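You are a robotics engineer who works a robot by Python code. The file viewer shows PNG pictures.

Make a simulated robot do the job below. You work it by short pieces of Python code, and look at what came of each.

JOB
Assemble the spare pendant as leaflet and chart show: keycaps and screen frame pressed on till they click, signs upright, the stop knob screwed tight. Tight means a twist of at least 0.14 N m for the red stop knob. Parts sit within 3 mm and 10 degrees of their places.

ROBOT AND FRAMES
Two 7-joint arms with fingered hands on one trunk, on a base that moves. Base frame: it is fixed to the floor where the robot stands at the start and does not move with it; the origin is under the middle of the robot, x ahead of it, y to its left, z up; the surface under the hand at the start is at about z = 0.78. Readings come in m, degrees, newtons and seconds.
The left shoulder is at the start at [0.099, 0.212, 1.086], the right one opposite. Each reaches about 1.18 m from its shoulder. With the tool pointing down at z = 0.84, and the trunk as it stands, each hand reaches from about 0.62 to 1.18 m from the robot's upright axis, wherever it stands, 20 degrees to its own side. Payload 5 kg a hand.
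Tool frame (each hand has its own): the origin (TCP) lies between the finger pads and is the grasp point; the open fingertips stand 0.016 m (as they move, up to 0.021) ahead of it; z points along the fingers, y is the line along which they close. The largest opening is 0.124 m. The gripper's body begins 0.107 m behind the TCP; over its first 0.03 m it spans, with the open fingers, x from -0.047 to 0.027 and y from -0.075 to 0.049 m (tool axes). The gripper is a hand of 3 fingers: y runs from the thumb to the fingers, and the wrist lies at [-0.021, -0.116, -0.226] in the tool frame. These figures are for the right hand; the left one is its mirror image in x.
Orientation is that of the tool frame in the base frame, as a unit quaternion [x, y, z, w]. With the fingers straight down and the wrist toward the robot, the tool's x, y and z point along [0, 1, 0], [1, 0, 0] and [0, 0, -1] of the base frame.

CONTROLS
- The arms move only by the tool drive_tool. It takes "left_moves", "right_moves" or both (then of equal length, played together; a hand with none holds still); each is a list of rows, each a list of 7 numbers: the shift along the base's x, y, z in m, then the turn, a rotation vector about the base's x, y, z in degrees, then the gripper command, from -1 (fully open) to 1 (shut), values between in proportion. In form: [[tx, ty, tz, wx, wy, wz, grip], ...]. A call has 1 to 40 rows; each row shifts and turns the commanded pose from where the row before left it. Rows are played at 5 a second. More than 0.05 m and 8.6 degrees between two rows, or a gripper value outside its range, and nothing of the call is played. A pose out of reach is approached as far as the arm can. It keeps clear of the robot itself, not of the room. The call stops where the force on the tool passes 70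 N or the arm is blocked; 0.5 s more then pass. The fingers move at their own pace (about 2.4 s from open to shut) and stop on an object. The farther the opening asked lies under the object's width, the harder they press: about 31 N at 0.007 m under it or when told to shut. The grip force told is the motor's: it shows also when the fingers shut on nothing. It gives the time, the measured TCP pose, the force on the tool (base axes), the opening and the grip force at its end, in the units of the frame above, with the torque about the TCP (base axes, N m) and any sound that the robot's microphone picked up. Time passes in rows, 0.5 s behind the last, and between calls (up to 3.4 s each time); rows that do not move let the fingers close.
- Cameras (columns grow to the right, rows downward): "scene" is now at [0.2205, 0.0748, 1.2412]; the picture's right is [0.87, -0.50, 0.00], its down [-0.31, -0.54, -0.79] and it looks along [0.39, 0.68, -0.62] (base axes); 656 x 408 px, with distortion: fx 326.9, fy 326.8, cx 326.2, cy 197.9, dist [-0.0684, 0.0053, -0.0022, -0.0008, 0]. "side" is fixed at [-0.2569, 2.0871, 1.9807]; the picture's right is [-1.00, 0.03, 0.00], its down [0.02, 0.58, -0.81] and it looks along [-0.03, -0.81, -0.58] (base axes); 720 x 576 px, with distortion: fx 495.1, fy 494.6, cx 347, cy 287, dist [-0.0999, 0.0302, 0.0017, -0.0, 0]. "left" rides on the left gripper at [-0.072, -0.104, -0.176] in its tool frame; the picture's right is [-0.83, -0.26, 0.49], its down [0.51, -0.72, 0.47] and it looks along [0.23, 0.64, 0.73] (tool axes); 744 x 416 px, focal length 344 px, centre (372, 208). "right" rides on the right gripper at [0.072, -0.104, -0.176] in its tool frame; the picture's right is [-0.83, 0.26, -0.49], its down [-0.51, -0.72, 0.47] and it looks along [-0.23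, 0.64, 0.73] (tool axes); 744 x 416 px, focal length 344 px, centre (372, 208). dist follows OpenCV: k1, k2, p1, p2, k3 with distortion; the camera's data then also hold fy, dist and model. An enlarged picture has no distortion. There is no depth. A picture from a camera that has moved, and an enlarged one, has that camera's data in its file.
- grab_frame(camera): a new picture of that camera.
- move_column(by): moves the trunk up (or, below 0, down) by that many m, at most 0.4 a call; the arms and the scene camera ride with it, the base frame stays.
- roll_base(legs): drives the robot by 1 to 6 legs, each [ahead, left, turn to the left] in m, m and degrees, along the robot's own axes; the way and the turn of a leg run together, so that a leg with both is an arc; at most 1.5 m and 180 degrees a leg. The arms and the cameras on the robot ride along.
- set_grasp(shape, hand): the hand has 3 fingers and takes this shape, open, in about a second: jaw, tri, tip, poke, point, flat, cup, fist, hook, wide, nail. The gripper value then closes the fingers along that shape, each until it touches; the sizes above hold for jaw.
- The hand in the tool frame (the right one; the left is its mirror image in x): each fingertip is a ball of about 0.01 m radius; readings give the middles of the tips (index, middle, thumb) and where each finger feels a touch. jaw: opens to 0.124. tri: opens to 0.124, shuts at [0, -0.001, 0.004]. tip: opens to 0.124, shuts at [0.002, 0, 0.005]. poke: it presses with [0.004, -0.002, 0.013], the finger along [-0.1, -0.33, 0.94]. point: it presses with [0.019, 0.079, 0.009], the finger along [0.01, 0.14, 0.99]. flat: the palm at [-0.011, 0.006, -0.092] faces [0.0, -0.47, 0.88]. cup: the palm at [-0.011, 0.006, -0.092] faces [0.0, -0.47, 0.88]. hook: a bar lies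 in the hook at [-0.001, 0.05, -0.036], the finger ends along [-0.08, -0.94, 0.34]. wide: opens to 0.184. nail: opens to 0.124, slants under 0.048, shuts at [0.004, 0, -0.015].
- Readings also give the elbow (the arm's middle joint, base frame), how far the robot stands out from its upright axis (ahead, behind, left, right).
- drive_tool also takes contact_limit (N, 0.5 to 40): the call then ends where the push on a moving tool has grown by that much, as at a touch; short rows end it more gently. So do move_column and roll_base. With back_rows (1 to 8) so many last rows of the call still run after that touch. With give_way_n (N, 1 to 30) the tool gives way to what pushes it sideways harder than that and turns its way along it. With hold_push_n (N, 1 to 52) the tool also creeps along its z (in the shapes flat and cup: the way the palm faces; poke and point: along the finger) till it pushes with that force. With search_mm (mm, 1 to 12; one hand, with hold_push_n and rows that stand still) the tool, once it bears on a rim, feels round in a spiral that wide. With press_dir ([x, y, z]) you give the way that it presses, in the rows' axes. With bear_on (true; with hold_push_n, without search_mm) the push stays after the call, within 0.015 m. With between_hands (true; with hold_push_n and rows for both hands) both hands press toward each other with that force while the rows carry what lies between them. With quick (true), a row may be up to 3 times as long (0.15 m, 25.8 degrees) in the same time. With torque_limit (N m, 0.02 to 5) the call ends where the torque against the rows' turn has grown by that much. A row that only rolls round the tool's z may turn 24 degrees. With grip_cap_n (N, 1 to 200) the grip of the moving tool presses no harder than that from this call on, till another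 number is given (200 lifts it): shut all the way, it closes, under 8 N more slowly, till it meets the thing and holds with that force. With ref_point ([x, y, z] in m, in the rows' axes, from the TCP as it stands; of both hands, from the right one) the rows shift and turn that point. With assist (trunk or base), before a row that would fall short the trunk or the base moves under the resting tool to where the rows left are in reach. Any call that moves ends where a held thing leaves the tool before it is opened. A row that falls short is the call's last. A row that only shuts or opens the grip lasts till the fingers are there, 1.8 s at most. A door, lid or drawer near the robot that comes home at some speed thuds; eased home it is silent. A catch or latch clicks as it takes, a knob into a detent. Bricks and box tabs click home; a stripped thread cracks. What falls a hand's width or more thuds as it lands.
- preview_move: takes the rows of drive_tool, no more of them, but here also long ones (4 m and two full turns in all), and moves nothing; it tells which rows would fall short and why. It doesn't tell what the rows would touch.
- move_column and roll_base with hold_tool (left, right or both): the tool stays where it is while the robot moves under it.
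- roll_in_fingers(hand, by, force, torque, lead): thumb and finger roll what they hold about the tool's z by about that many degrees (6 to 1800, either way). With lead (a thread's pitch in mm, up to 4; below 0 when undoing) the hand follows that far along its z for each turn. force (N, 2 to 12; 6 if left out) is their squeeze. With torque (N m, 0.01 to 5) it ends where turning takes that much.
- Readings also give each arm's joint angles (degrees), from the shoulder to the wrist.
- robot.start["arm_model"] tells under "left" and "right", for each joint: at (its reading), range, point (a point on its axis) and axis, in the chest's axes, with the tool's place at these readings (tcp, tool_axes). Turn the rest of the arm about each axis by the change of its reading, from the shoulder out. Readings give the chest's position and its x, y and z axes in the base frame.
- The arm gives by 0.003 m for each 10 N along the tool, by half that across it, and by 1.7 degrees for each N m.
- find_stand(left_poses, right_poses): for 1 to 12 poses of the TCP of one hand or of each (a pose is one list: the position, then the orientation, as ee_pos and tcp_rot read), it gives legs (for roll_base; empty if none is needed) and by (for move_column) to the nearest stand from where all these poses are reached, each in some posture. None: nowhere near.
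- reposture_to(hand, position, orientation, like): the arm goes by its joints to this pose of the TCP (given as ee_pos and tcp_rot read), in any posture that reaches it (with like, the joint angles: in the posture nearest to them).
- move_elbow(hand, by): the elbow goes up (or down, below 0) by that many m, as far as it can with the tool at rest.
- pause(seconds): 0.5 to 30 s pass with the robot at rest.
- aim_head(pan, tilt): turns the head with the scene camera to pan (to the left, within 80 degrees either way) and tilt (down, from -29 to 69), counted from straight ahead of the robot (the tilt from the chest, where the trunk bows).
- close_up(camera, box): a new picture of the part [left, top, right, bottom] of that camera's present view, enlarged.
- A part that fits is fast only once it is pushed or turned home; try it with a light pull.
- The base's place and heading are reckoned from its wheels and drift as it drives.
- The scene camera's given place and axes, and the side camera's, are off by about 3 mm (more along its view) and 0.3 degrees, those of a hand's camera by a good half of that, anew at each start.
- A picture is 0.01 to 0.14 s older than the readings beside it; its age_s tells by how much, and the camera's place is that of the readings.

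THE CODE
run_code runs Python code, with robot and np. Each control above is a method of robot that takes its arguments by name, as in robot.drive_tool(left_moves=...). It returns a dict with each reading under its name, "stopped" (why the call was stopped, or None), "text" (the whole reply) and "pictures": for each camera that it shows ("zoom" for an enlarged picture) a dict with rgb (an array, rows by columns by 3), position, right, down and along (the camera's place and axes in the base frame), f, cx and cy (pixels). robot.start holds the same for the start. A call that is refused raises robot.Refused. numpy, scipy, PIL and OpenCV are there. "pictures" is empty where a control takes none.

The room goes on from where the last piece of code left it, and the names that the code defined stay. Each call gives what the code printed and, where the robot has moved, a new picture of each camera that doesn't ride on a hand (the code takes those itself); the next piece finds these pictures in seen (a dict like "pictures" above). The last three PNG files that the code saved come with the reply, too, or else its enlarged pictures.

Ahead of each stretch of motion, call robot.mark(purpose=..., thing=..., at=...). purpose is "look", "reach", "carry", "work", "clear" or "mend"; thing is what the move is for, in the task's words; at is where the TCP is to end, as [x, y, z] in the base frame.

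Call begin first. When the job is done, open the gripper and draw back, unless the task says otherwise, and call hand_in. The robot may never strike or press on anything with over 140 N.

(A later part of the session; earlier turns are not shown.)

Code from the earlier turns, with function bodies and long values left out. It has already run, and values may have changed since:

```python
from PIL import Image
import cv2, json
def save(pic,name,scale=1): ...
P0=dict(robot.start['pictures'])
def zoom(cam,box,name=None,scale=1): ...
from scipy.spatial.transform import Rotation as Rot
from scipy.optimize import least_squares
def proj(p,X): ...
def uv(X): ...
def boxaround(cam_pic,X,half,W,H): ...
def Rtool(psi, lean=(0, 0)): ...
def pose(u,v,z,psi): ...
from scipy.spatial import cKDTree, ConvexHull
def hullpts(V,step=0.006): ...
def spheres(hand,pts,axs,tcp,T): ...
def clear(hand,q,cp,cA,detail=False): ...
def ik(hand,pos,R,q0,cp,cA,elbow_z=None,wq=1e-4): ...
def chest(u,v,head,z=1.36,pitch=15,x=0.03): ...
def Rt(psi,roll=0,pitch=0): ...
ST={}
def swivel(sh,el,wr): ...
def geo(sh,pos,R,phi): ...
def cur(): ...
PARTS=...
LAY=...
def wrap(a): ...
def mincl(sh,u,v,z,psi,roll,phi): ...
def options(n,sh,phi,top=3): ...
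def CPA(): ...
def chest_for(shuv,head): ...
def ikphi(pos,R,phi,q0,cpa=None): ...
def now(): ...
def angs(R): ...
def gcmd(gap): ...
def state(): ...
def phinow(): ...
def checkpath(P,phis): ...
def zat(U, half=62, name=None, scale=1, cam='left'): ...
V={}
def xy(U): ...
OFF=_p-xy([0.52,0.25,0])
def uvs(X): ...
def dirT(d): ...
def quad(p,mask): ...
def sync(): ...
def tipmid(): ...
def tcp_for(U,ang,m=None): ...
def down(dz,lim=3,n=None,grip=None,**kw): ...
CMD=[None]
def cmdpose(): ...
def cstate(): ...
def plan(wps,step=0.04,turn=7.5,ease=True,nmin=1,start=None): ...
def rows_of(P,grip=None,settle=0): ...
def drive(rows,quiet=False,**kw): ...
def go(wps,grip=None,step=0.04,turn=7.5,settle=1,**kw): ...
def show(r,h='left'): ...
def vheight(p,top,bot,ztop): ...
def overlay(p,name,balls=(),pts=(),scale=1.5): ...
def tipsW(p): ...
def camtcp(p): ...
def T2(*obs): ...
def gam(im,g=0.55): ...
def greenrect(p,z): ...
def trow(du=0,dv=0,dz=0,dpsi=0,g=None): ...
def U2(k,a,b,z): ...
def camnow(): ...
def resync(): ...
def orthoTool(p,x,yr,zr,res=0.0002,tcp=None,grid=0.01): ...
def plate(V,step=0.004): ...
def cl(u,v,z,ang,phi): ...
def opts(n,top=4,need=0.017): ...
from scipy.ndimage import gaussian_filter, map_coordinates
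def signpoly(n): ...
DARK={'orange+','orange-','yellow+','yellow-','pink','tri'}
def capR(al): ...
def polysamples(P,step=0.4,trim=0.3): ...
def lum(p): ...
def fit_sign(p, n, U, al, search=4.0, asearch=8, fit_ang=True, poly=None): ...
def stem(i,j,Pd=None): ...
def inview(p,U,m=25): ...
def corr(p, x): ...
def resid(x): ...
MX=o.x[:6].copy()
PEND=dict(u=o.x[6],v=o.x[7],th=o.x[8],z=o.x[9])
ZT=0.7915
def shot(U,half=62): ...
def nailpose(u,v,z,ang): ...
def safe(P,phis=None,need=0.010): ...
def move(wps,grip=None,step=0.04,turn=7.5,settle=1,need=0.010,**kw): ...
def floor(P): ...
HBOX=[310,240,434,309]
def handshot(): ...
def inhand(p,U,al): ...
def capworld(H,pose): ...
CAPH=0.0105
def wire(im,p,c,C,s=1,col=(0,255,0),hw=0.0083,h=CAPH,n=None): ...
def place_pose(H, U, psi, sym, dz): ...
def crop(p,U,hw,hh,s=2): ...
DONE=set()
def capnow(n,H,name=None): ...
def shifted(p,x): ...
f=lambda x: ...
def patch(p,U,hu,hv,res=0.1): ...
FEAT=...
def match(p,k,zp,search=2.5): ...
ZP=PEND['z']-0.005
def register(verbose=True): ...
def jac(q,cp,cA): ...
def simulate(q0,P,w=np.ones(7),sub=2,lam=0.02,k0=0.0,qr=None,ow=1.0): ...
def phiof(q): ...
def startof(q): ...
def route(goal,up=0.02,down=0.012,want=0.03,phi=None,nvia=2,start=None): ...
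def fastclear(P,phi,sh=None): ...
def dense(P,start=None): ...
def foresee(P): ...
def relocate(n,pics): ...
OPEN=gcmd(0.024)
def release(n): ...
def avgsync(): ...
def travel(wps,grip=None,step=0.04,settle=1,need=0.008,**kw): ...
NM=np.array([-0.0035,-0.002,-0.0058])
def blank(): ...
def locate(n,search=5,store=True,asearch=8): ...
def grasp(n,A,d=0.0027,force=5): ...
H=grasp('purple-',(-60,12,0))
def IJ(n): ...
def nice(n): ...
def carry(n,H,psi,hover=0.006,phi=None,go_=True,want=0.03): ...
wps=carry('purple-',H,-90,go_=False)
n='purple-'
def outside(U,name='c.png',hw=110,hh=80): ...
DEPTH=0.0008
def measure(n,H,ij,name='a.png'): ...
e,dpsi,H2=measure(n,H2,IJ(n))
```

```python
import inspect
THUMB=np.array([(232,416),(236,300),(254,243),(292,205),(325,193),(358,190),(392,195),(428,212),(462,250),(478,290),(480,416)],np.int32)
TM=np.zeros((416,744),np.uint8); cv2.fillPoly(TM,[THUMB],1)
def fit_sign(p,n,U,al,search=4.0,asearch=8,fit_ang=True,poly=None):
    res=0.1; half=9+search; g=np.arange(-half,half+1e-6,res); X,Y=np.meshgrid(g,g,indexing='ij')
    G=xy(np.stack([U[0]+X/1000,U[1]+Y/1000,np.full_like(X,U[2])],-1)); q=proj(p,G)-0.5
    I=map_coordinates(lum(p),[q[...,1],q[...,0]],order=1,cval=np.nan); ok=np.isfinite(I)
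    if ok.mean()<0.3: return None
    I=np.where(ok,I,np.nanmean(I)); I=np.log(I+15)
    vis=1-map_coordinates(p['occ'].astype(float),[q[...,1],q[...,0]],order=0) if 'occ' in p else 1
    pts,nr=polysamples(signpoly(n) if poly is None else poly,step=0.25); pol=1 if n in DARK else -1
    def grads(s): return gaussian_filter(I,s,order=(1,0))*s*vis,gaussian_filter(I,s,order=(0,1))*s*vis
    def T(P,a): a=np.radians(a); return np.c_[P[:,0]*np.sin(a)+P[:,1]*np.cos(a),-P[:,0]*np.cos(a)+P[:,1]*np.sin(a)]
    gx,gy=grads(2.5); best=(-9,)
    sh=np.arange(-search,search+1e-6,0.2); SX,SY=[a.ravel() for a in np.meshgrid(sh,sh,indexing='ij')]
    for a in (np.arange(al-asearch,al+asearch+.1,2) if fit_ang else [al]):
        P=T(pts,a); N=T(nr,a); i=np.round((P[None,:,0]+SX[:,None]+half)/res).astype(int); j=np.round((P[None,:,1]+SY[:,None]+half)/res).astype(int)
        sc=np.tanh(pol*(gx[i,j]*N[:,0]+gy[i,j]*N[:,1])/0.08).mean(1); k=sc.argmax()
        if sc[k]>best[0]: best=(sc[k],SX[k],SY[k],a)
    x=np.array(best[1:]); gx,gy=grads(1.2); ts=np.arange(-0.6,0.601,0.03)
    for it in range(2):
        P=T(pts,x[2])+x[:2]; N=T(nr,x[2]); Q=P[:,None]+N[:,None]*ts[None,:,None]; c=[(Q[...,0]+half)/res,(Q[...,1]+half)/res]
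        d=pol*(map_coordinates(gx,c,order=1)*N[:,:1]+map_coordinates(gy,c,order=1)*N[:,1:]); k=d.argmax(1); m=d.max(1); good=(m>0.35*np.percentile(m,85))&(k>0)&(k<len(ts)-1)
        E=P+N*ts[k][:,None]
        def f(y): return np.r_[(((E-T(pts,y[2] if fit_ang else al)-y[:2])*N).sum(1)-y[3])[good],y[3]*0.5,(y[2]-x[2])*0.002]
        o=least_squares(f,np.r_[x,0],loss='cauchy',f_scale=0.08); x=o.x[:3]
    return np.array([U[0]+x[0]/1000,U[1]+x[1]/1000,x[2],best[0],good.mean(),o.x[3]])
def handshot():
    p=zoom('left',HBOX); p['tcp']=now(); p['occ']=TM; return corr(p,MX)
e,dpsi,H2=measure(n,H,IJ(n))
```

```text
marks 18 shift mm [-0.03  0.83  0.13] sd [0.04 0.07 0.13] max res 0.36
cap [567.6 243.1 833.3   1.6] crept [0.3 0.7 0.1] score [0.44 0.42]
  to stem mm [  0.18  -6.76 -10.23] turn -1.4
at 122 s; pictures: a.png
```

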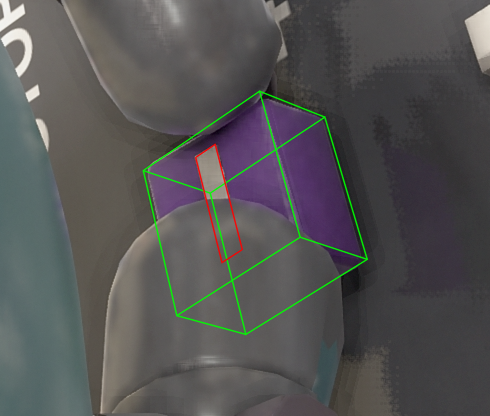

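```python
robot.mark(purpose='mend',thing=nice(n),at=[float(x) for x in xy(stem(*IJ(n)))])
r=drive([trow(dz=0.003),trow(e[0],e[1],0.0005,dpsi),trow(),trow()],quiet=True)
e,dpsi,H2=measure(n,H2,IJ(n))
robot.mark(purpose='work',thing=nice(n),at=[float(x) for x in xy(stem(*IJ(n)))])
assert np.hypot(e[0],e[1])<0.002
r=drive([trow(e[0],e[1],-0.0005)]+[trow(dz=-0.001)]*11,contact_limit=3.5,quiet=True)
e,dpsi,H2=measure(n,H2,IJ(n))
outside(stem(*IJ(n))+[0,0,0.005])
```

```text
t 123.0 stop None uvz [0.5739 0.2353 0.8297] Fuvz [ 0.1 -0.9  0.2] T [0.0, 0.02, 0.01] gap 0.0082 gf 5.2
  > left_mean force: [-0.38, 0.05, -0.12]
  > left_touch: [[-0.0014, 0.0058, -0.0066], -, [0.0036, -0.0118, -0.0057]]
  > right_mean force: [0.09, 0.06, -0.29]
marks 15 shift mm [-0.41  0.49  0.08] sd [0.04 0.06 0.13] max res 0.36
cap [567.3 237.1 836.5   0.3] crept [-0.1 -0.1 -0. ] score [0.44 0.42]
  to stem mm [  0.16  -1.1  -13.51] turn -0.1
t 124.9 stop stopped in row 7 (left hand): the force on the tool changed by as much as was asked; the commanded pose now lies on the row's line, as far along as the tool got uvz [0.5734 0.2328 0.8259] Fuvz [-0.8  0.5  1.9] T [-0.02, 0.0, 0.03] gap 0.0099 gf 4.9
  > left_touch: [[-0.0004, 0.0048, -0.0087], -, [0.0015, -0.0119, -0.0059]]
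  > stopped in row 7 (left hand): the force on the tool changed by as much as was asked; the commanded pose now lies on the row's line, as far along as the tool got
marks 15 shift mm [0.54 0.9  0.6 ] sd [0.05 0.07 0.15] max res 0.47
cap [568.4 236.  833.9   4.6] crept [ 0.4 -0.4  0.1] score [0.39 0.37]
  to stem mm [ -0.     0.45 -10.31] turn -4.3
at 125 s; pictures: scene, side, a.png, c.png
```

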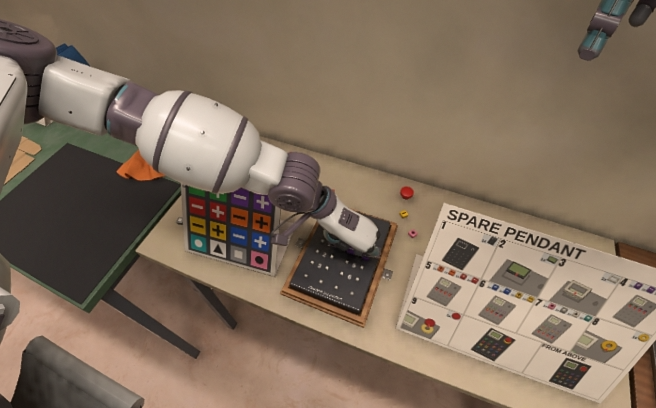

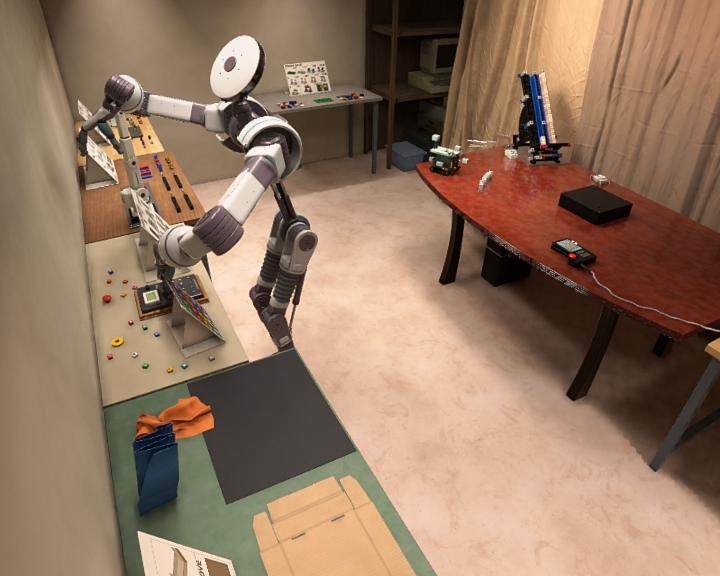

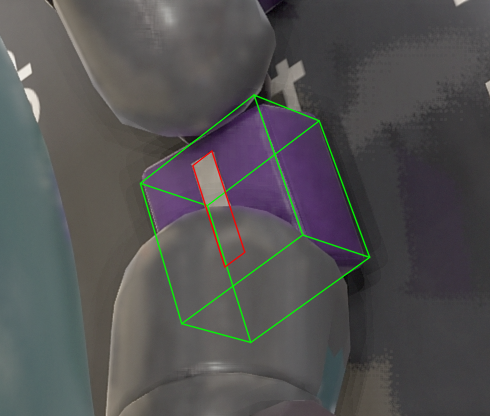

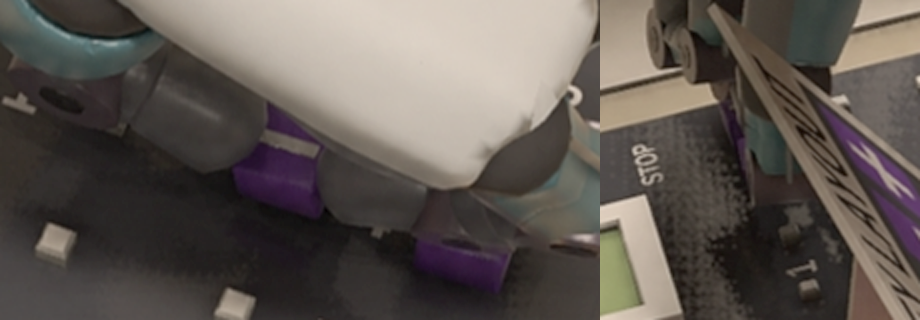

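```python
CD=dict(w=0.0170,h=0.0110,r=0.0012)
def capness(p,col):
    key='C%s'%(tuple(np.round(col,2)),)
    if key not in p:
        im=gaussian_filter(p['rgb'].astype(float),(0.9,0.9,0)); ch=im/(im.sum(2,keepdims=True)+25); ch=ch-ch.mean(2,keepdims=True)
        c=np.array(col,float)/np.sum(col)-1/3; p[key]=np.clip(ch@c/(c@c),-0.3,0.75)
    return p[key]
def outline(p,c,C,D,step=0.0004):
    # samples on the straight parts of the rounded box's silhouette: points on inner box (cap frame), and image normals
    a=D['w']/2-D['r']; K=np.array([[x*a,y*a,z] for x in(-1,1) for y in(-1,1) for z in(-D['r'],-D['h']+D['r'])]); q=proj(p,c+K@C.T); hv=ConvexHull(q).vertices; S=[];N=[]
    for i,j in zip(hv,np.roll(hv,-1)):
        L=np.linalg.norm(K[i]-K[j]); d=q[j]-q[i]
        if np.linalg.norm(d)<3: continue
        nn=np.array([d[1],-d[0]])/np.linalg.norm(d)
        for t in np.linspace(0,1,int(L/step)+1): S.append(K[i]+(K[j]-K[i])*t); N.append(nn)
    return np.array(S),np.array(N)
def sample(I,Q): return map_coordinates(I,[Q[...,1]-0.5,Q[...,0]-0.5],order=1,mode='nearest')
def fit_cap(n,views,c0,C0,col,D=None,sd=(0.002,0.002,0.002),sda=(8,8,8),freeD=False,rng=(1.3,0.8,0.5),draw=None):
    D=dict(D or CD); x=np.zeros(9); sp,sn=polysamples(signpoly(n),0.4); sp=np.c_[sp/1000,np.zeros(len(sp))]; sn=np.c_[sn,np.zeros(len(sn))]; pol=1 if n in DARK else -1
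    def pose_(x): return c0+x[:3],Rot.from_rotvec(x[3:6]).as_matrix()@C0,dict(w=D['w']+x[6],h=D['h']+x[7],r=D['r']+x[8])
    for rg in rng:
        c,C,Dx=pose_(x); M=[]
        for p in views:
            s_=p['f']/((c-p['position'])@p['along']); ts=np.linspace(-rg,rg,41)*s_/1000; hh=max(0.8,0.1*s_/1000)
            S,N=outline(p,c,C,Dx); Q=proj(p,c+S@C.T)+N*Dx['r']*s_; Qs=Q[:,None]+N[:,None]*ts[None,:,None]; I=capness(p,col) if col is not None else np.log(lum(p)+15)
            g=sample(I,Qs-N[:,None]*hh)-sample(I,Qs+N[:,None]*hh); k=g.argmax(1); E=Q+N*ts[k][:,None]; ok=(g.max(1)>0.1)&(k>0)&(k<40)
            if 'occ' in p: ok&=sample(p['occ'].astype(float),E)<0.01
            a=D['w']/2-D['r']; M.append((p,'o',np.c_[np.sign(S[:,:2])*np.minimum(1,np.abs(S[:,:2])/(Dx['w']/2-Dx['r'])),(-S[:,2]-Dx['r'])/(Dx['h']-2*Dx['r'])][ok],N[ok],E[ok],s_))
            Q=proj(p,c+sp@C.T); T_=proj(p,c+(sp+np.c_[-sn[:,1],sn[:,0],sn[:,2]]*1e-4)@C.T)-Q; N=np.c_[T_[:,1],-T_[:,0]]; N/=np.linalg.norm(N,axis=1,keepdims=True); N*=np.sign((N*(proj(p,c+(sp+sn*1e-4)@C.T)-Q)).sum(1))[:,None]
            Qs=Q[:,None]+N[:,None]*ts[None,:,None]; I=np.log(lum(p)+15); g=pol*(sample(I,Qs+N[:,None]*hh)-sample(I,Qs-N[:,None]*hh)); k=g.argmax(1); E=Q+N*ts[k][:,None]; ok=(g.max(1)>0.1)&(k>0)&(k<40)
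            if col is not None: ok&=sample(capness(p,col),E+N*0.5*s_/1000)>0.35
            if 'occ' in p: ok&=sample(p['occ'].astype(float),E)<0.01
            M.append((p,'s',sp[ok],N[ok],E[ok],s_))
        def f(x):
            c,C,Dx=pose_(x); out=[]
            for p,kind,S,N,E,s_ in M:
                if not len(S): continue
                if kind=='o': a=Dx['w']/2-Dx['r']; X=np.c_[S[:,:2]*a,-Dx['r']-S[:,2]*(Dx['h']-2*Dx['r'])]; e=((E-proj(p,c+X@C.T))*N).sum(1)/s_-Dx['r']
                else: e=((E-proj(p,c+S@C.T))*N).sum(1)/s_
                sg=max(0.00008,0.5/s_); out.append(np.sign(e)*np.sqrt(np.log1p((e/sg)**2))*0.5)
            return np.r_[np.concatenate(out),x[:3]/np.array(sd),x[3:6]/np.radians(sda),x[6:]/(0.001 if freeD else 1e-6)]
        o=least_squares(f,x,x_scale=[1e-3]*3+[0.1]*3+[1e-3]*3,diff_step=None,max_nfev=25); x=o.x
    c,C,Dx=pose_(x)
    if draw:
        ims=[]
        for p in views:
            q=proj(p,c-C[:,2]*0.004); s_=p['f']/((c-p['position'])@p['along']); k=360/(0.036*s_); Mx=np.array([[k,0,180-k*(q[0]-.5)],[0,k,180-k*(q[1]-.5)]]); im=gam(cv2.warpAffine(p['rgb'],Mx,(360,360),flags=cv2.INTER_CUBIC),0.65)
            S,N=outline(p,c,C,Dx,0.0008)
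            for Q,cl_ in ((proj(p,c+S@C.T)+N*Dx['r']*s_,(0,255,0)),(proj(p,c+sp[::2]@C.T),(255,0,0))):
                for a in (Q-q)*k+180: cv2.circle(im,(int(a[0]*16),int(a[1]*16)),12,cl_,-1,cv2.LINE_AA,4)
            ims.append(im)
        Image.fromarray(np.hstack(ims)).save(draw)
    return c,C,Dx,[len(m[2]) for m in M]
def tiltof(C): z=uvs(C[:,2]+OFF); d=uvs(C[:,1]+OFF); return np.round([np.degrees(np.arcsin(z[0])),np.degrees(np.arcsin(z[1])),np.degrees(np.arctan2(d[1],d[0]))],1)
COL={'purple':(95,45,125),'green':(35,120,50),'orange':(200,90,25),'red':(160,35,35),'blue':(35,70,150),'yellow':(190,145,15),'pink':(215,100,130),'teal':(25,125,120)}
def colof(n): return COL.get(n.rstrip('+-'))
for nn,k in(('yellow-','yz'),('purple+','oz'),('orange+','oz')):
    p=corr(V[k],MX); u,v,al,_=PARTS[nn]; c,C,Dx,cnt=fit_cap(nn,[p],xy([u,v,ZT]),capR(al),colof(nn),sd=(.002,.002,1e-5),sda=(.01,.01,5),freeD=True,draw='b.png'); print(nn,Dx,cnt,tiltof(C))
```

```text
yellow- {'w': np.float64(0.01683566200256292), 'h': np.float64(0.010659142489058577), 'r': np.float64(0.0016011360297728597)} [168, 70] [ 0.   0.  46.4]
purple+ {'w': np.float64(0.017224348439608336), 'h': np.float64(0.012480949945585885), 'r': np.float64(0.0018391727631175729)} [186, 110] [ 0.   0.  38.4]
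orange+ {'w': np.float64(0.01713617786418828), 'h': np.float64(0.01238252877045884), 'r': np.float64(0.0015696481344429645)} [167, 112] [  0.   0. -17.]
at 125 s; pictures: b.png
```

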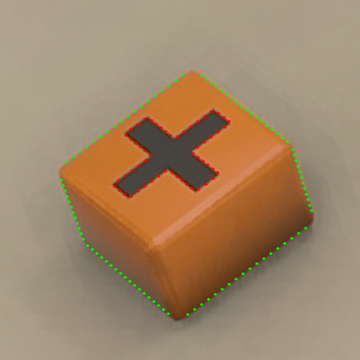

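```python
CD=dict(w=0.0170,h=0.0121,r=0.0015); CAPH=0.012
SCX=[np.array([0.0031,0.0005,-0.003,0.0042,0.0031,0.0019])]
def scene_view(U):
    p=zoom('scene',boxaround(robot.grab_frame(camera='scene')['pictures']['scene'],xy(np.array(U)+[-0.02,-0.002,-0.005]),54.6,656,408)); x0=SCX[0].copy(); q=shifted(p,x0); ob=[]
    for i in range(4):
        for j in range(4):
            S=stem(i,j)
            if (i,j) in DONE or not inview(q,S,22): continue
            o=fit_sign(q,'stem',S,PEND['th'],search=4,fit_ang=False)
            if o is not None and o[3]>0.68 and o[4]>0.5: ob.append((S,proj(q,xy([o[0],o[1],S[2]]))))
    for k in FEAT:
        S=np.r_[FEAT[k],ZP]
        if inview(q,S,28):
            X,c=match(q,k,ZP,4.5)
            if c>0.85: ob.append((S,proj(q,xy(X))))
    if not ob: return None
    f=lambda x:np.r_[np.ravel([(proj(shifted(p,x),xy(S))-m)/0.3 for S,m in ob]),(x[:3]-x0[:3])/0.002,(x[3:]-x0[3:])/0.002]
    o=least_squares(f,x0,x_scale=1e-3,loss='cauchy'); q=shifted(p,o.x); q['n']=len(ob); return q
def pose2(n,H,use_scene=True,name='a.png',sda=6):
    d,k=register(False); h=handshot(); t,R=h['raw']; h['position']=h['position']-dirT(d); t=t-dirT(d)
    c0,C0=t+R@H[0],R@H[1]; views=[h]
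    if use_scene:
        s=scene_view(uvs(c0))
        if s is not None: views.append(s)
    c,C,_,cnt=fit_cap(n,views,c0,C0,colof(n),sd=(.0015,.0015,.0008),sda=(sda,sda,6),draw=name)
    S=stem(*IJ(n)); bot=uvs(c-C[:,2]*CAPH); tl=tiltof(C); dpsi=(PEND['th']-tl[2]+45)%90-45
    print('marks',k,[v.get('n') for v in views[1:]],'pts',cnt,'socket to stem',np.round((S-bot)*1000,2),'top',np.round((S-uvs(c))*1000,2),'tilt u,v / turn',tl[:2],round(dpsi,1),'moved in hand',np.round((R.T@(c-t)-H[0])*1000,1))
    return S-bot,dpsi,(R.T@(c-t),R.T@C)
e,dpsi,H3=pose2(n,H2)
_=pose2(n,H2,False,'b.png')
```

```text
marks 15 [14] pts [76, 25, 50, 49] socket to stem [-0.7   0.04  0.23] top [  0.9   -0.53 -11.65] tilt u,v / turn [-7.7  2.7] -2.2 moved in hand [-0.2 -0.5 -0.6]
marks 15 [] pts [76, 25] socket to stem [-1.06  0.43  0.82] top [  0.5   -0.12 -11.07] tilt u,v / turn [-7.5  2.6] -2.2 moved in hand [ 0.1 -0.1  0.1]
at 125 s; pictures: a.png, b.png
```

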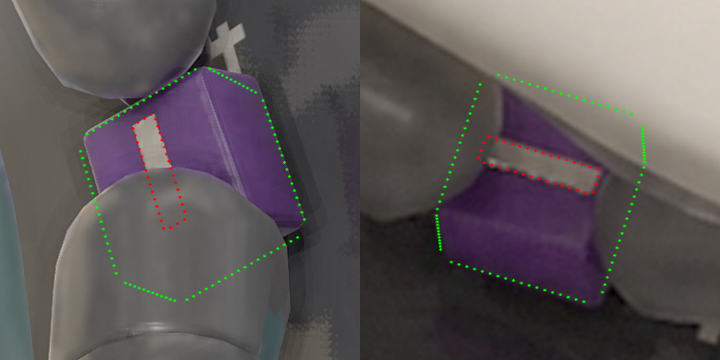

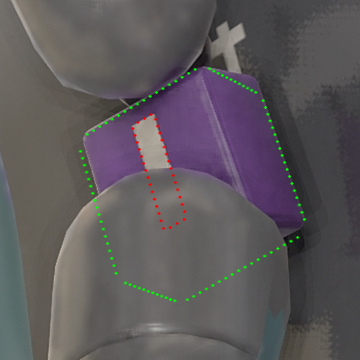

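```python
r=drive([trow(-0.0008,0.0002,0.0006),trow()],quiet=True)
r=drive([trow()]*4,hold_push_n=11,press_dir=[0,0,-1],search_mm=2,grip_cap_n=8)
e,dpsi,H3=pose2(n,H3)
```

```text
t 125.3 stop None uvz [0.5734 0.2329 0.8262] Fuvz [ 0.9  1.7 -0.3] T [0.03, 0.02, -0.01] gap 0.009 gf 5.3
  > left_touch: [[0.0001, 0.0052, -0.0072], -, [0.0011, -0.0124, -0.006]]
t 138.6 stop stopped in row 4 (left hand): it sank and bears again, or is held from two sides; the commanded pose is now the measured one uvz [0.5707 0.2342 0.8209] Fuvz [-1.8 -1.1  2.8] T [0.02, 0.05, 0.03] gap 0.0087 gf 7.8
  > left_mean force: [0.3, -0.25, 5.6]
  > left_touch: [[-0.0018, 0.007, -0.0064], -, [-0.0013, -0.0102, -0.0072]]
  > right_mean force: [-0.05, -0.04, 0.03]
  > the left tool went since the first touch: [-0.0021, -0.0003, -0.0045]
  > heard: snap
  > stopped in row 4 (left hand): it sank and bears again, or is held from two sides; the commanded pose is now the measured one
   angs [-86.    9.3  -7.5] err None q [103, 51, -132, 116, 84, -7, -33] phi 118 [-0.018, 0.091, 0.248]
marks 20 [14] pts [82, 33, 52, 50] socket to stem [-0.72 -1.64  5.15] top [ 0.5   0.33 -6.63] tilt u,v / turn [-5.8 -9.4] -3.2 moved in hand [0.3 2.6 0.5]
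at 139 s; pictures: scene, side, a.png
```

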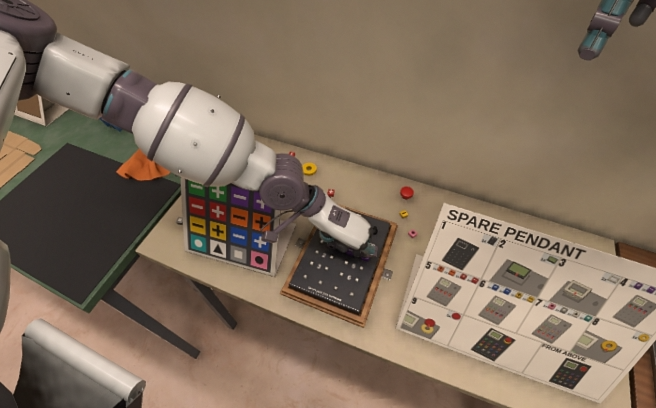

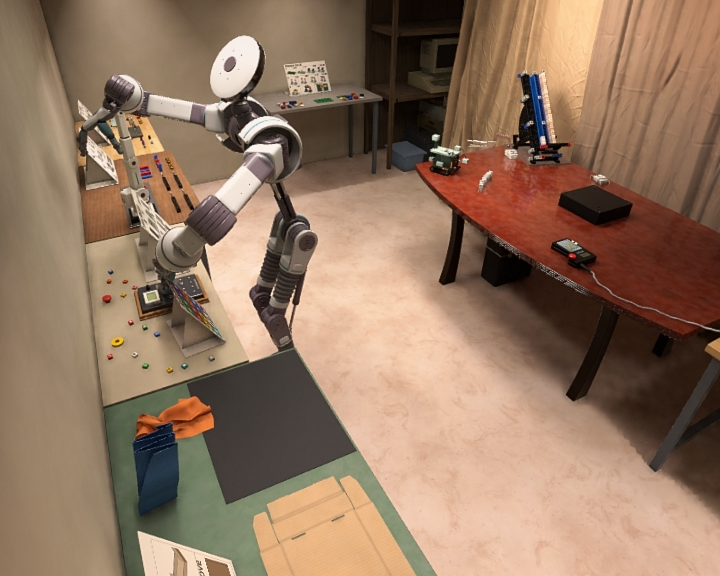

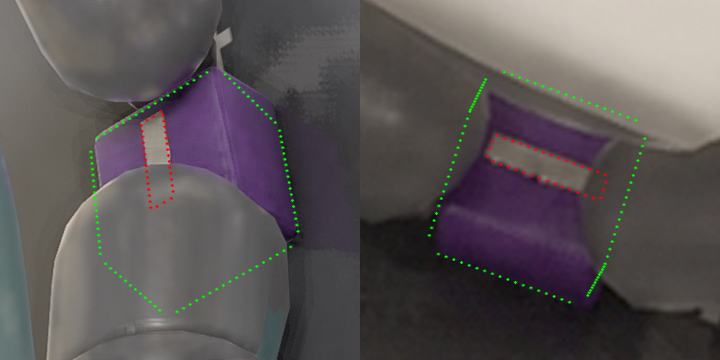

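```python
print(clear('left',ST['left_joint angles'],*CPA(),True))
z1=zoom('scene',[170,140,330,290]); z2=zoom('side',[140,235,240,365])
cpts=[[.580,.397,.996],[.553,.635,.996],[.431,.617,.78],[.459,.379,.78]]
overlay(z1,'a.png',pts=[xy(c) for c in cpts],scale=1.2)
a=cv2.resize(P0['side']['rgb'][255:365,150:240],None,fx=5,fy=5,interpolation=cv2.INTER_CUBIC); b=cv2.resize(seen['side']['rgb'][255:365,150:240],None,fx=5,fy=5,interpolation=cv2.INTER_CUBIC)
Image.fromarray(np.hstack([a,b])).save('b.png')
def chartshift():
    f=lambda im:cv2.cvtColor(im[300:358,172:226],cv2.COLOR_RGB2GRAY).astype(np.float32)
    return cv2.phaseCorrelate(f(P0['side']['rgb']),f(robot.grab_frame(camera='side')['pictures']['side']['rgb']),cv2.createHanningWindow((54,58),cv2.CV_32F))
print(chartshift())
```

```text
{'chart': (-0.018, 'wrist'), 'leaf': (0.091, 'hand'), 'wall': (0.248, 'wrist')}
((-0.017039801874606297, 0.193170690670879), 0.8423042824238907)
at 139 s; pictures: a.png, b.png
```

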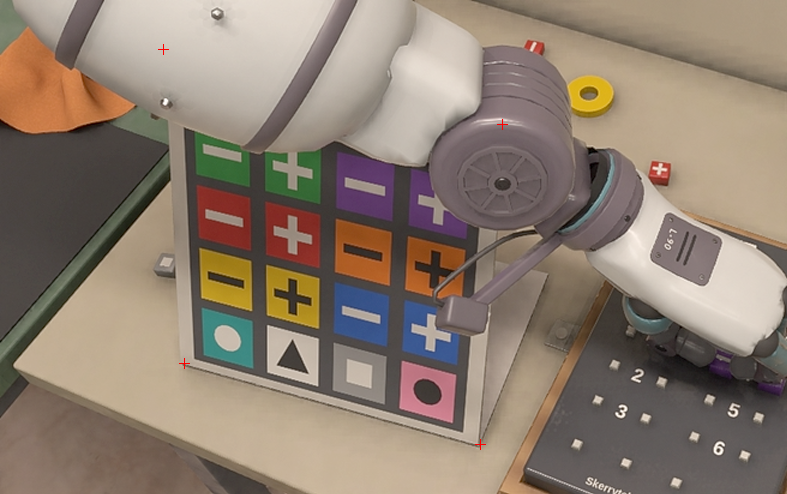

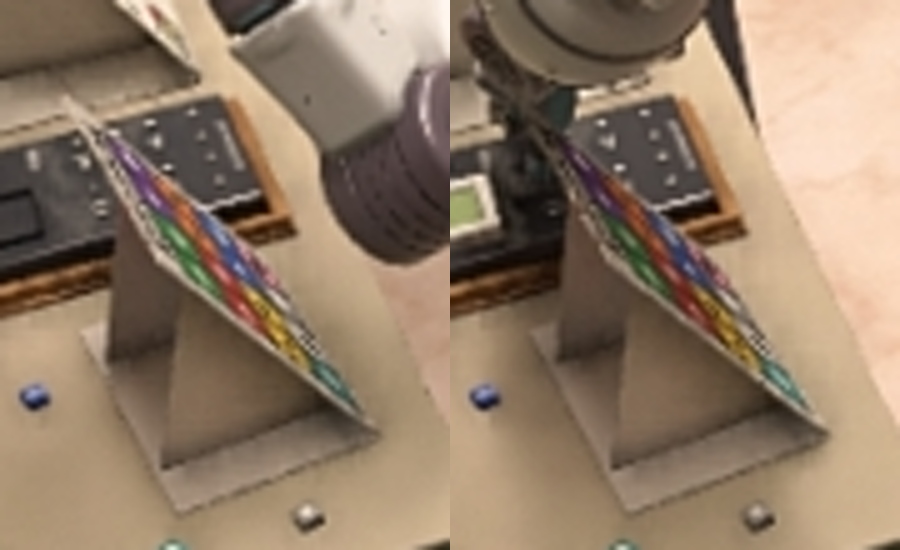

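```python
DEPTH=0.0; DONE.add((0,2))
r=drive([trow(dz=0.0024),trow(),trow()],grip_cap_n=4,quiet=True)
release(nice(n))
s=cstate(); a=s.copy(); a[2]+=0.022; a[5]=0; a[4]=10
n='green+'; u,v,al,_=PARTS[n]; A=(al-90+3.5,-5,0)
wps=[a]+route(nailpose(u,v,0.815,A),up=0,down=0.012,phi=108,start=a); print(np.round(wps,3))
P=plan(wps,0.03); foresee(P); print([(phi,fastclear(np.array([nailpose(u,v,0.789,(A[0],ro,0)) for ro in(0,-5,-10)]),phi).round(3)) for phi in(105,115,125)])
```

```text
t 139.6 stop None uvz [0.5721 0.2339 0.8223] Fuvz [ 1.6 -1.1 -0.1] T [0.01, 0.01, 0.0] gap 0.0089 gf 4.2
  > left_mean force: [1.12, -0.93, 0.07]
  > left_touch: [[-0.0002, 0.0069, -0.0053], -, [-0.0021, -0.0101, -0.0078]]
  > right_mean force: [0.2, 0.08, 0.17]
[[  0.572   0.234   0.845 -85.896  10.      0.   ]
 [  0.61    0.281   0.874 -84.976   4.762   0.   ]
 [  0.658   0.357   0.876 -82.543  -0.16    0.   ]
 [  0.693   0.407   0.821 -80.256  -5.      0.   ]
 [  0.693   0.407   0.809 -80.256  -5.      0.   ]]
rows 11 phi now 115 sim [112 113 111 110 111 112] clear mm [ 3 37 34 30 35 38 48 42 37 30 28] min -9 q end [  94   56 -114   88  130  -42  -74]
[(105, array([0.011, 0.015, 0.015])), (115, array([0.018, 0.03 , 0.033])), (125, array([0.018, 0.03 , 0.045]))]
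at 141 s; pictures: scene, side
```

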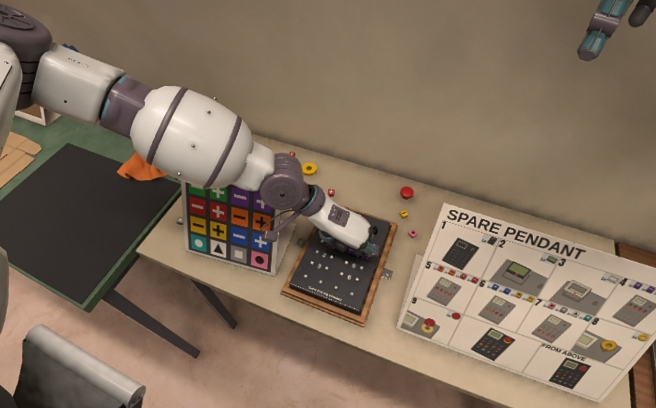

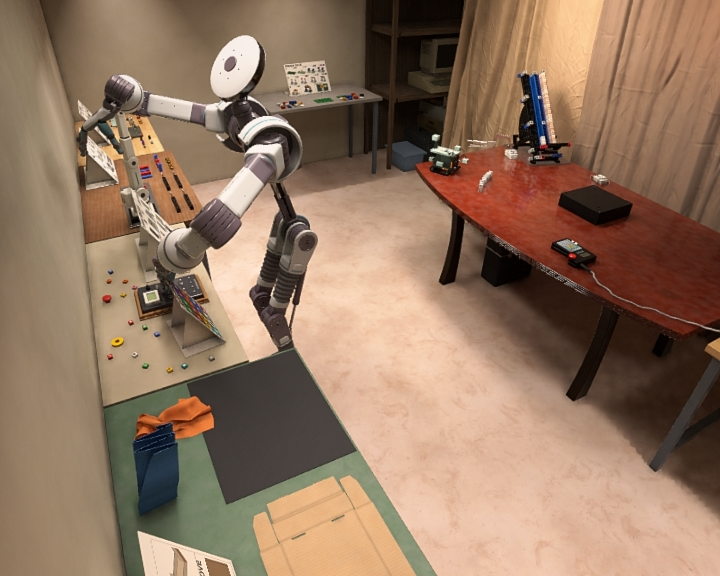

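```python
robot.mark(purpose='reach',thing=nice(n),at=[float(x) for x in xy([u,v,0.785])])
wps[-1]=np.array(nailpose(u,v,0.806,A))
r=travel(wps,OPEN,step=0.03,settle=2,need=-0.02)
def seated(names,name='c.png'):
    out=[]; s=scene_view([0.55,0.255,0.825])
    for nn in names:
        S=stem(*IJ(nn))+[0,0,0.0071]; sym=PARTS[nn][3]; o=fit_sign(s,nn,S,PEND['th'],search=3,fit_ang=nn not in('pink','teal'))
        print('  seated',nn,np.round((o[:2]-S[:2])*1000,2),'deg',round(o[2],1),'score',o[3].round(2))
    if name: save(s,name)
seated(['purple+','purple-']); print(chartshift())
def grasp(n,A,d=0.0025,force=5):
    u,v,al,sym=PARTS[n]; A=list(A); A[0]+=(al+3.5-A[0]+45)%90-45
    o,p=locate(n,4,False,asearch=4); t,R=p['raw']; s=avgsync(); off=uvs(CMD[0][0])-uvs(t)
    if o[3]>0.4: cap=xy([o[0],o[1],ZT]); ry=cap-p['position']; cap=uvs(p['position']+ry*(ZT-off[2]-p['position'][2])/ry[2]); u,v=cap[0]+off[0],cap[1]+off[1]
    w=np.array(nailpose(u,v,ZT-d,A)); w1=w.copy(); w1[2]+=0.010
    P=plan([w1,w] if s[2]>w1[2]+0.012 else [w],step=0.012); c=fastclear(P,phinow()).min(); assert c>0.006,c
    r=drive(rows_of(P,None,2),quiet=True); zs=[]
    for it in range(2):
        o,p=locate(n,3,False,asearch=4); t,R=p['raw']; zs+=[uvs(t)[2],state()[2]]; dz=np.mean(zs)-uvs(t)[2]
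        cap=xy([o[0],o[1],ZT]); ry=cap-p['position']; cap=p['position']+ry*(ZT-dz-p['position'][2])/ry[2]
        e=uvs(cap)-uvs(t+R@NM)-[0,0,d]; ex=(R.T@dirT(e)); print('  off mm',np.round(e*1000,1),'tool',np.round(ex*1000,1))
        if it or (abs(ex[0])<0.0018 and abs(ex[1])<0.003 and -0.0011<e[2]<0.0015): break
        r=drive([trow(*(e*0.85)),trow()],quiet=True); zs=[z+e[2]*0.85 for z in zs]
    r=drive([trow(g=1.0)],grip_cap_n=force,quiet=True)
    h0=handshot(); t,R=h0['raw']; zs+=[uvs(t)[2],state()[2]]; zc=ZT-(np.mean(zs)-uvs(t)[2])
    U0=uvs(t+R@(p['raw'][1].T@(cap-p['raw'][0])*[1,0,1]+[0,-0.0035,0])); U0[2]=zc
    o=fit_sign(h0,n,U0,o[2],search=2.5,fit_ang=n not in('pink','teal')); H=inhand(h0,[o[0],o[1],zc],o[2])
    print('  held',np.round(H[0]*1000,1),'angle',o[2].round(1),'score',o[3:5].round(2),'z samples',np.round(np.array(zs)*1000,1))
    Image.fromarray(np.hstack([gam(p['rgb'][:,130:620],0.7),wire(gam(h0['rgb'],0.7),h0,t+R@H[0],R@H[1],n=n,h=CAPH)[:,130:620]])).save('a.png')
    assert 0.005<r['left_finger_gap']<0.014
    avgsync(); return H
H=grasp(n,A)
```

```text
rows 12 phi now 115 sim [112 113 111 110 110 111] clear mm [ 1 36 35 30 32 36 45 46 39 35 28 27] min -10 q end [  93   55 -114   87  130  -41  -75]
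t 143.9 stop None uvz [0.6924 0.4078 0.7989] Fuvz [-0.2  0.8  0.7] T [0.02, -0.01, -0.01] gap 0.0237 gf 0.0
  > left_mean force: [-0.06, 0.27, -0.28]
  > right_mean force: [-0.22, 0.19, -0.22]
   angs [-80.4  -5.   -0.2] err [-0.3  1.  -1. ] q [90, 55, -109, 87, 127, -42, -74] phi 110 [0.026, 0.301, 0.106]
  seated purple+ [ 0.56 -0.13] deg 2.3 score 0.94
  seated purple- [-0.51 -0.31] deg -1.0 score 0.94
((0.1319300920941231, -0.00823098679234846), 0.8757075168468335)
green+ [689.5 407.8   6.3] score [0.71 0.67]
t 144.8 stop None uvz [0.6913 0.4057 0.7836] Fuvz [-0.1 -0.3 -0.6] T [-0.03, -0.01, 0.02] gap 0.0237 gf 0.1
  > left_mean force: [0.17, 0.08, -0.96]
  > right_mean force: [-0.01, -0.32, 0.23]
green+ [688.9 407.1   6.3] score [0.88 0.87]
  off mm [ 1.2  1.2 -0.9] tool [ 1.4 -1.   0.8]
t 146.3 stop None uvz [0.6914 0.406  0.7838] Fuvz [-0.3  0.1  0.3] T [0.01, -0.02, -0.01] gap 0.0085 gf 4.9
  > left_mean force: [0.09, -0.02, 0.15]
  > left_touch: [[0.0, 0.0066, -0.0065], -, [0.0005, -0.0116, -0.0056]]
  > right_mean force: [0.16, 0.2, 0.04]
  held [-2.4 -2.8 -7.4] angle 4.1 score [0.4 0.4] z samples [784.  783.6 784.2 783.8]
at 146 s; pictures: scene, side, c.png, a.png
```

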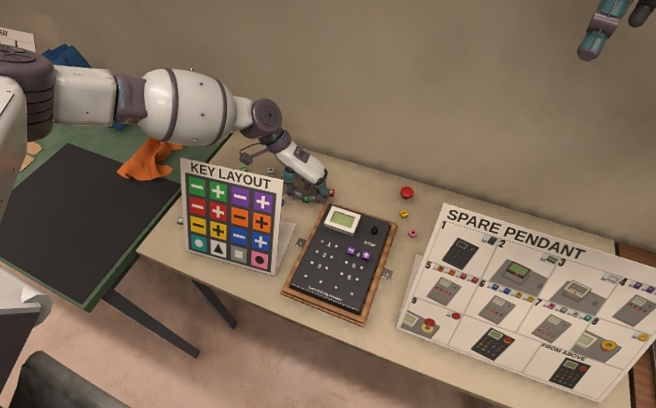

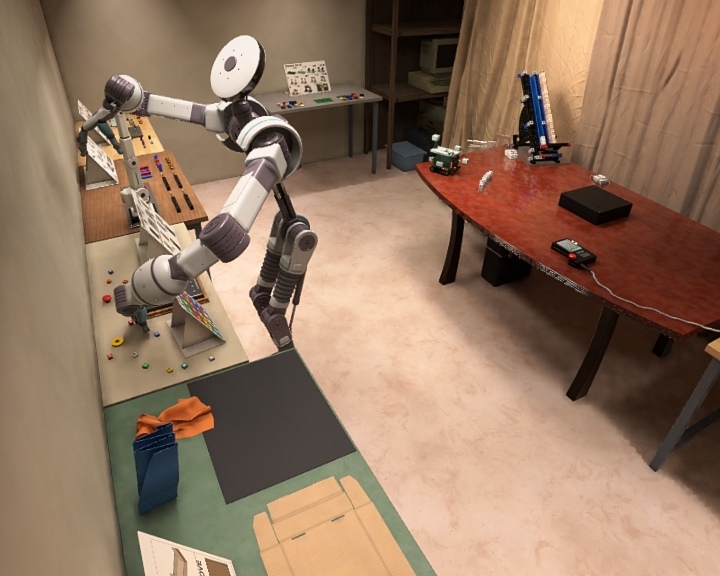

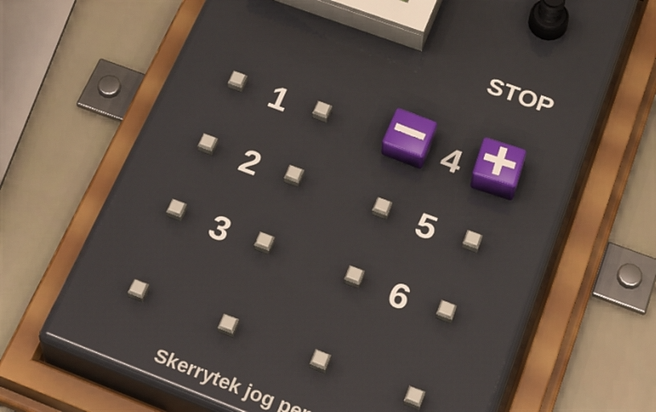

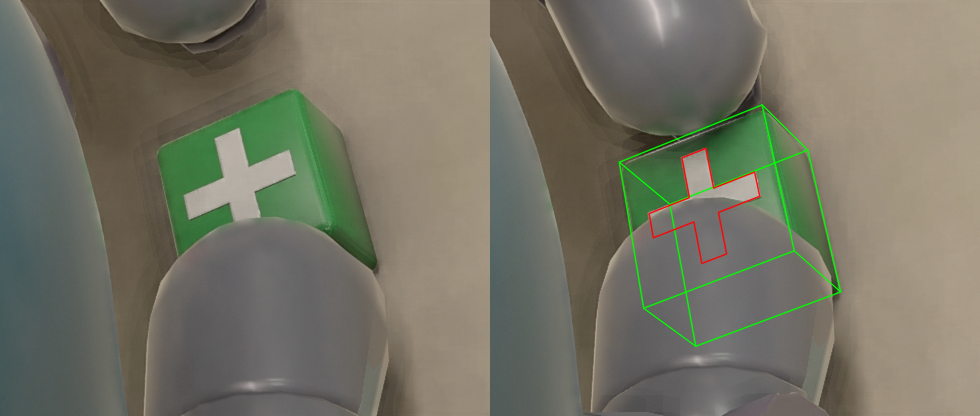

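```python
def carry(n,H,psi,hover=0.005,phi=None,go_=True,want=0.03,up=0.016):
    ij=IJ(n); goal=place_pose(H,stem(*ij),psi,PARTS[n][3],CAPH+hover)
    wps=route(goal,up=up,down=0.016,phi=phi,want=want); print(np.round(wps,3)[1:-2].tolist(),np.round(goal,4))
    if not go_: foresee(plan(wps,0.035)); return wps
    robot.mark(purpose='carry',thing=nice(n),at=[float(x) for x in xy(goal[:3])])
    r=travel(wps,step=0.035,settle=2)
    return measure(n,H,ij)
def lineup(n,e,dpsi,H):
    robot.mark(purpose='work',thing=nice(n),at=[float(x) for x in xy(stem(*IJ(n)))])
    assert np.hypot(e[0],e[1])<0.007 and abs(dpsi)<8
    if np.hypot(e[0],e[1])>0.001 or abs(dpsi)>2:
        drive([trow(e[0],e[1],min(0,e[2]+CAPH+0.002),dpsi),trow(),trow()],quiet=True); e,dpsi,H=measure(n,H,IJ(n))
    return e,dpsi,H
def setdown(n,e,H,lim=3):
    assert np.hypot(e[0],e[1])<0.002
    gap=-e[2]-CAPH; k=int(max(gap-0.001,0)/0.001)+8
    r=drive([trow(e[0],e[1],-0.0003)]+[trow(dz=-0.001)]*k,contact_limit=lim,quiet=True)
    return measure(n,H,IJ(n))
e,dpsi,H2=carry(n,H,0,phi=100)
e,dpsi,H2=lineup(n,e,dpsi,H2)
e,dpsi,H2=setdown(n,e,H2)
```

```text
[[0.669, 0.361, 0.896, -50.677, -5.524, 0.244], [0.622, 0.299, 0.887, -24.634, -4.227, 0.244]] [ 0.5709  0.2731  0.8315  5.8834 -4.8985  0.2441]
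rows 15 phi now 110 sim [109 109 111 113 105 102  98  98] clear mm [26 27 41 57 56 44 33 29 31 39 48 60 71 70 71] min 20 q end [  82   55 -109  130   15  -71  104]
t 150.1 stop None uvz [0.5705 0.2731 0.8325] Fuvz [-0.1  0.5 -0.5] T [-0.01, -0.01, 0.0] gap 0.0084 gf 5.1
  > left_mean force: [0.09, 0.32, 0.18]
  > left_touch: [[-0.0006, 0.0055, -0.0067], -, [-0.0016, -0.0115, -0.0063]]
  > right_mean force: [0.0, 0.07, 0.31]
   angs [ 5.7 -5.2  0.3] err [-0.4 -0.   1. ] q [77, 56, -103, 130, 14, -71, 100] phi 94 [0.071, 0.14, 0.225]
marks 11 shift mm [-0.68  0.2  -0.14] sd [0.07 0.05 0.19] max res 0.27
cap [567.  270.4 839.4  89.9] crept [-0.3 -0.5  0. ] score [0.39 0.38]
  to stem mm [  0.62   0.87 -17.4 ] turn 0.3
t 150.8 stop None uvz [0.5714 0.2725 0.8284] Fuvz [-0.5 -0.4  1.1] T [-0.01, 0.0, 0.0] gap 0.0084 gf 5.0
  > left_mean force: [-0.1, 0.0, 0.16]
  > left_touch: [[0.0003, 0.0063, -0.0065], -, [-0.0002, -0.0118, -0.0055]]
  > right_mean force: [-0.12, 0.04, 0.46]
marks 9 shift mm [-1.3   1.21 -0.55] sd [0.08 0.06 0.2 ] max res 0.64
cap [567.9 271.7 834.9  90.4] crept [ 0.  0. -0.] score [0.39 0.38]
  to stem mm [ -0.93   0.54 -13.26] turn -0.2
t 152.8 stop stopped in row 8 (left hand): the force on the tool changed by as much as was asked; the commanded pose now lies on the row's line, as far along as the tool got uvz [0.5701 0.2758 0.8236] Fuvz [-1.  -1.4  0.9] T [-0.03, -0.01, 0.0] gap 0.0085 gf 4.6
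  > left_touch: [[0.0006, 0.0059, -0.0057], -, [-0.0021, -0.0124, -0.007]]
  > stopped in row 8 (left hand): the force on the tool changed by as much as was asked; the commanded pose now lies on the row's line, as far along as the tool got
marks 10 shift mm [0.25 0.9  0.59] sd [0.07 0.05 0.18] max res 0.62
cap [569.2 272.8 831.1  91.6] crept [-0.  0. -0.] score [0.4  0.39]
  to stem mm [-0.7  -0.9  -8.31] turn -1.3
at 153 s; pictures: scene, side, a.png
```

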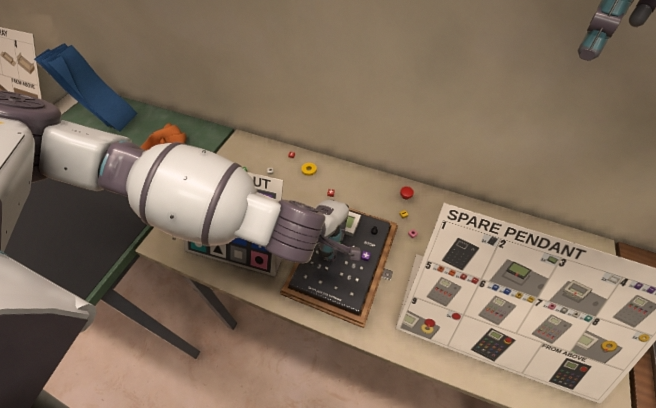

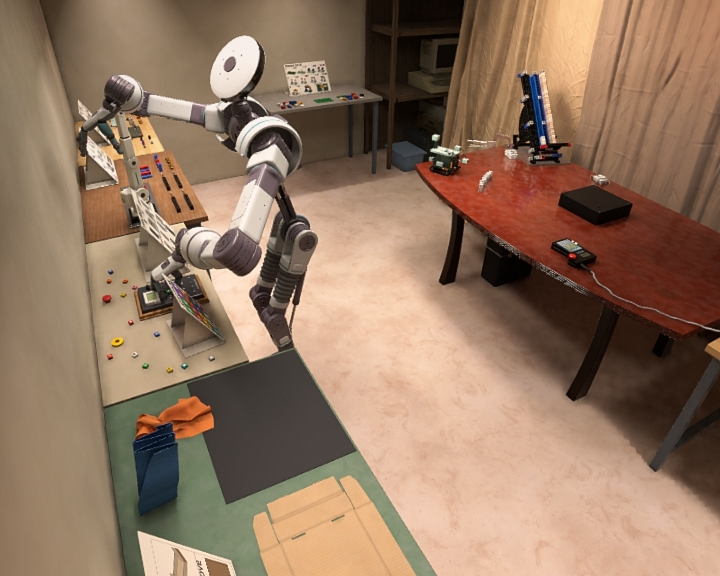

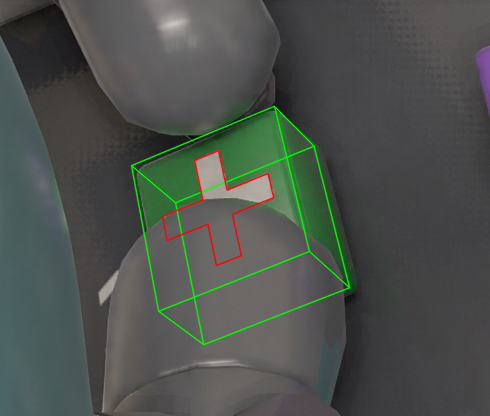

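```python
def presshome(n,H,F=12):
    r=drive([trow()]*5,hold_push_n=F,press_dir=[0,0,-1],grip_cap_n=8,quiet=True); snap='snap' in r['text'] or 'click' in r['text']
    if not snap:
        print('NO SNAP'); measure(n,H,IJ(n)); return False
    f=r['left_contact_force'][2]; up=0.00053*(min(max(f,F-2),F+1)+2.2)
    r=drive([trow(dz=up*0.6),trow(dz=up*0.4),trow(),trow()],grip_cap_n=4,quiet=True)
    DONE.add(IJ(n)); return True
ok=presshome(n,H2)
n2='green-'; u,v,al,_=PARTS[n2]=(0.7164,0.6216,54.4,180)
for A in ((al+5,0,0),(al+5,6,0),(al+5,6,5),(al+5,12,0),(al-175,4,0),(al-175,8,0),(al-85,0,0),(al-85,-6,0)):
    print(A,[fastclear(np.array([nailpose(u,v,0.789,A)]),phi).round(3)[0] for phi in(105,115,125)],[fastclear(np.array([nailpose(*stem(0,0)[:2],0.827,(pq,A[1],A[2]))]),95).round(3)[0] for pq in(5,95)])
```

```text
t 154.0 stop None uvz [0.5711 0.2749 0.821 ] Fuvz [-3.  -1.4 10. ] T [0.08, -0.21, -0.02] gap 0.0088 gf 8.0
  > left_mean force: [-1.47, -2.61, 9.62]
  > left_touch: [[0.0006, 0.0051, -0.0066], -, [-0.0015, -0.0117, -0.007]]
  > right_mean force: [-0.31, 0.17, 0.1]
  > heard: snap
t 155.3 stop None uvz [0.5704 0.2746 0.8233] Fuvz [-0.8 -2.8 -2.9] T [0.01, -0.02, 0.01] gap 0.0079 gf 3.7
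  > left_mean force: [1.46, -1.41, -2.75]
  > left_touch: [[0.0021, 0.0059, -0.006], -, [0.0007, -0.0113, -0.0047]]
  > right_mean force: [-0.07, -0.07, 0.15]
(59.4, 0, 0) [np.float64(-0.001), np.float64(0.002), np.float64(0.0)] [np.float64(0.044), np.float64(0.023)]
(59.4, 6, 0) [np.float64(0.001), np.float64(0.014), np.float64(0.02)] [np.float64(0.056), np.float64(0.025)]
(59.4, 6, 5) [np.float64(0.01), np.float64(0.023), np.float64(0.033)] [np.float64(0.056), np.float64(0.019)]
(59.4, 12, 0) [np.float64(0.005), np.float64(0.018), np.float64(0.031)] [np.float64(0.068), np.float64(0.029)]
(-120.6, 4, 0) [np.float64(0.034), np.float64(0.032), np.float64(0.031)] [np.float64(0.052), np.float64(0.024)]
(-120.6, 8, 0) [np.float64(0.046), np.float64(0.045), np.float64(0.044)] [np.float64(0.06), np.float64(0.027)]
(-30.6, 0, 0) [np.float64(0.015), np.float64(0.015), np.float64(0.015)] [np.float64(0.044), np.float64(0.023)]
(-30.6, -6, 0) [np.float64(0.023), np.float64(0.023), np.float64(0.023)] [np.float64(0.032), np.float64(0.022)]
at 155 s; pictures: scene, side
```

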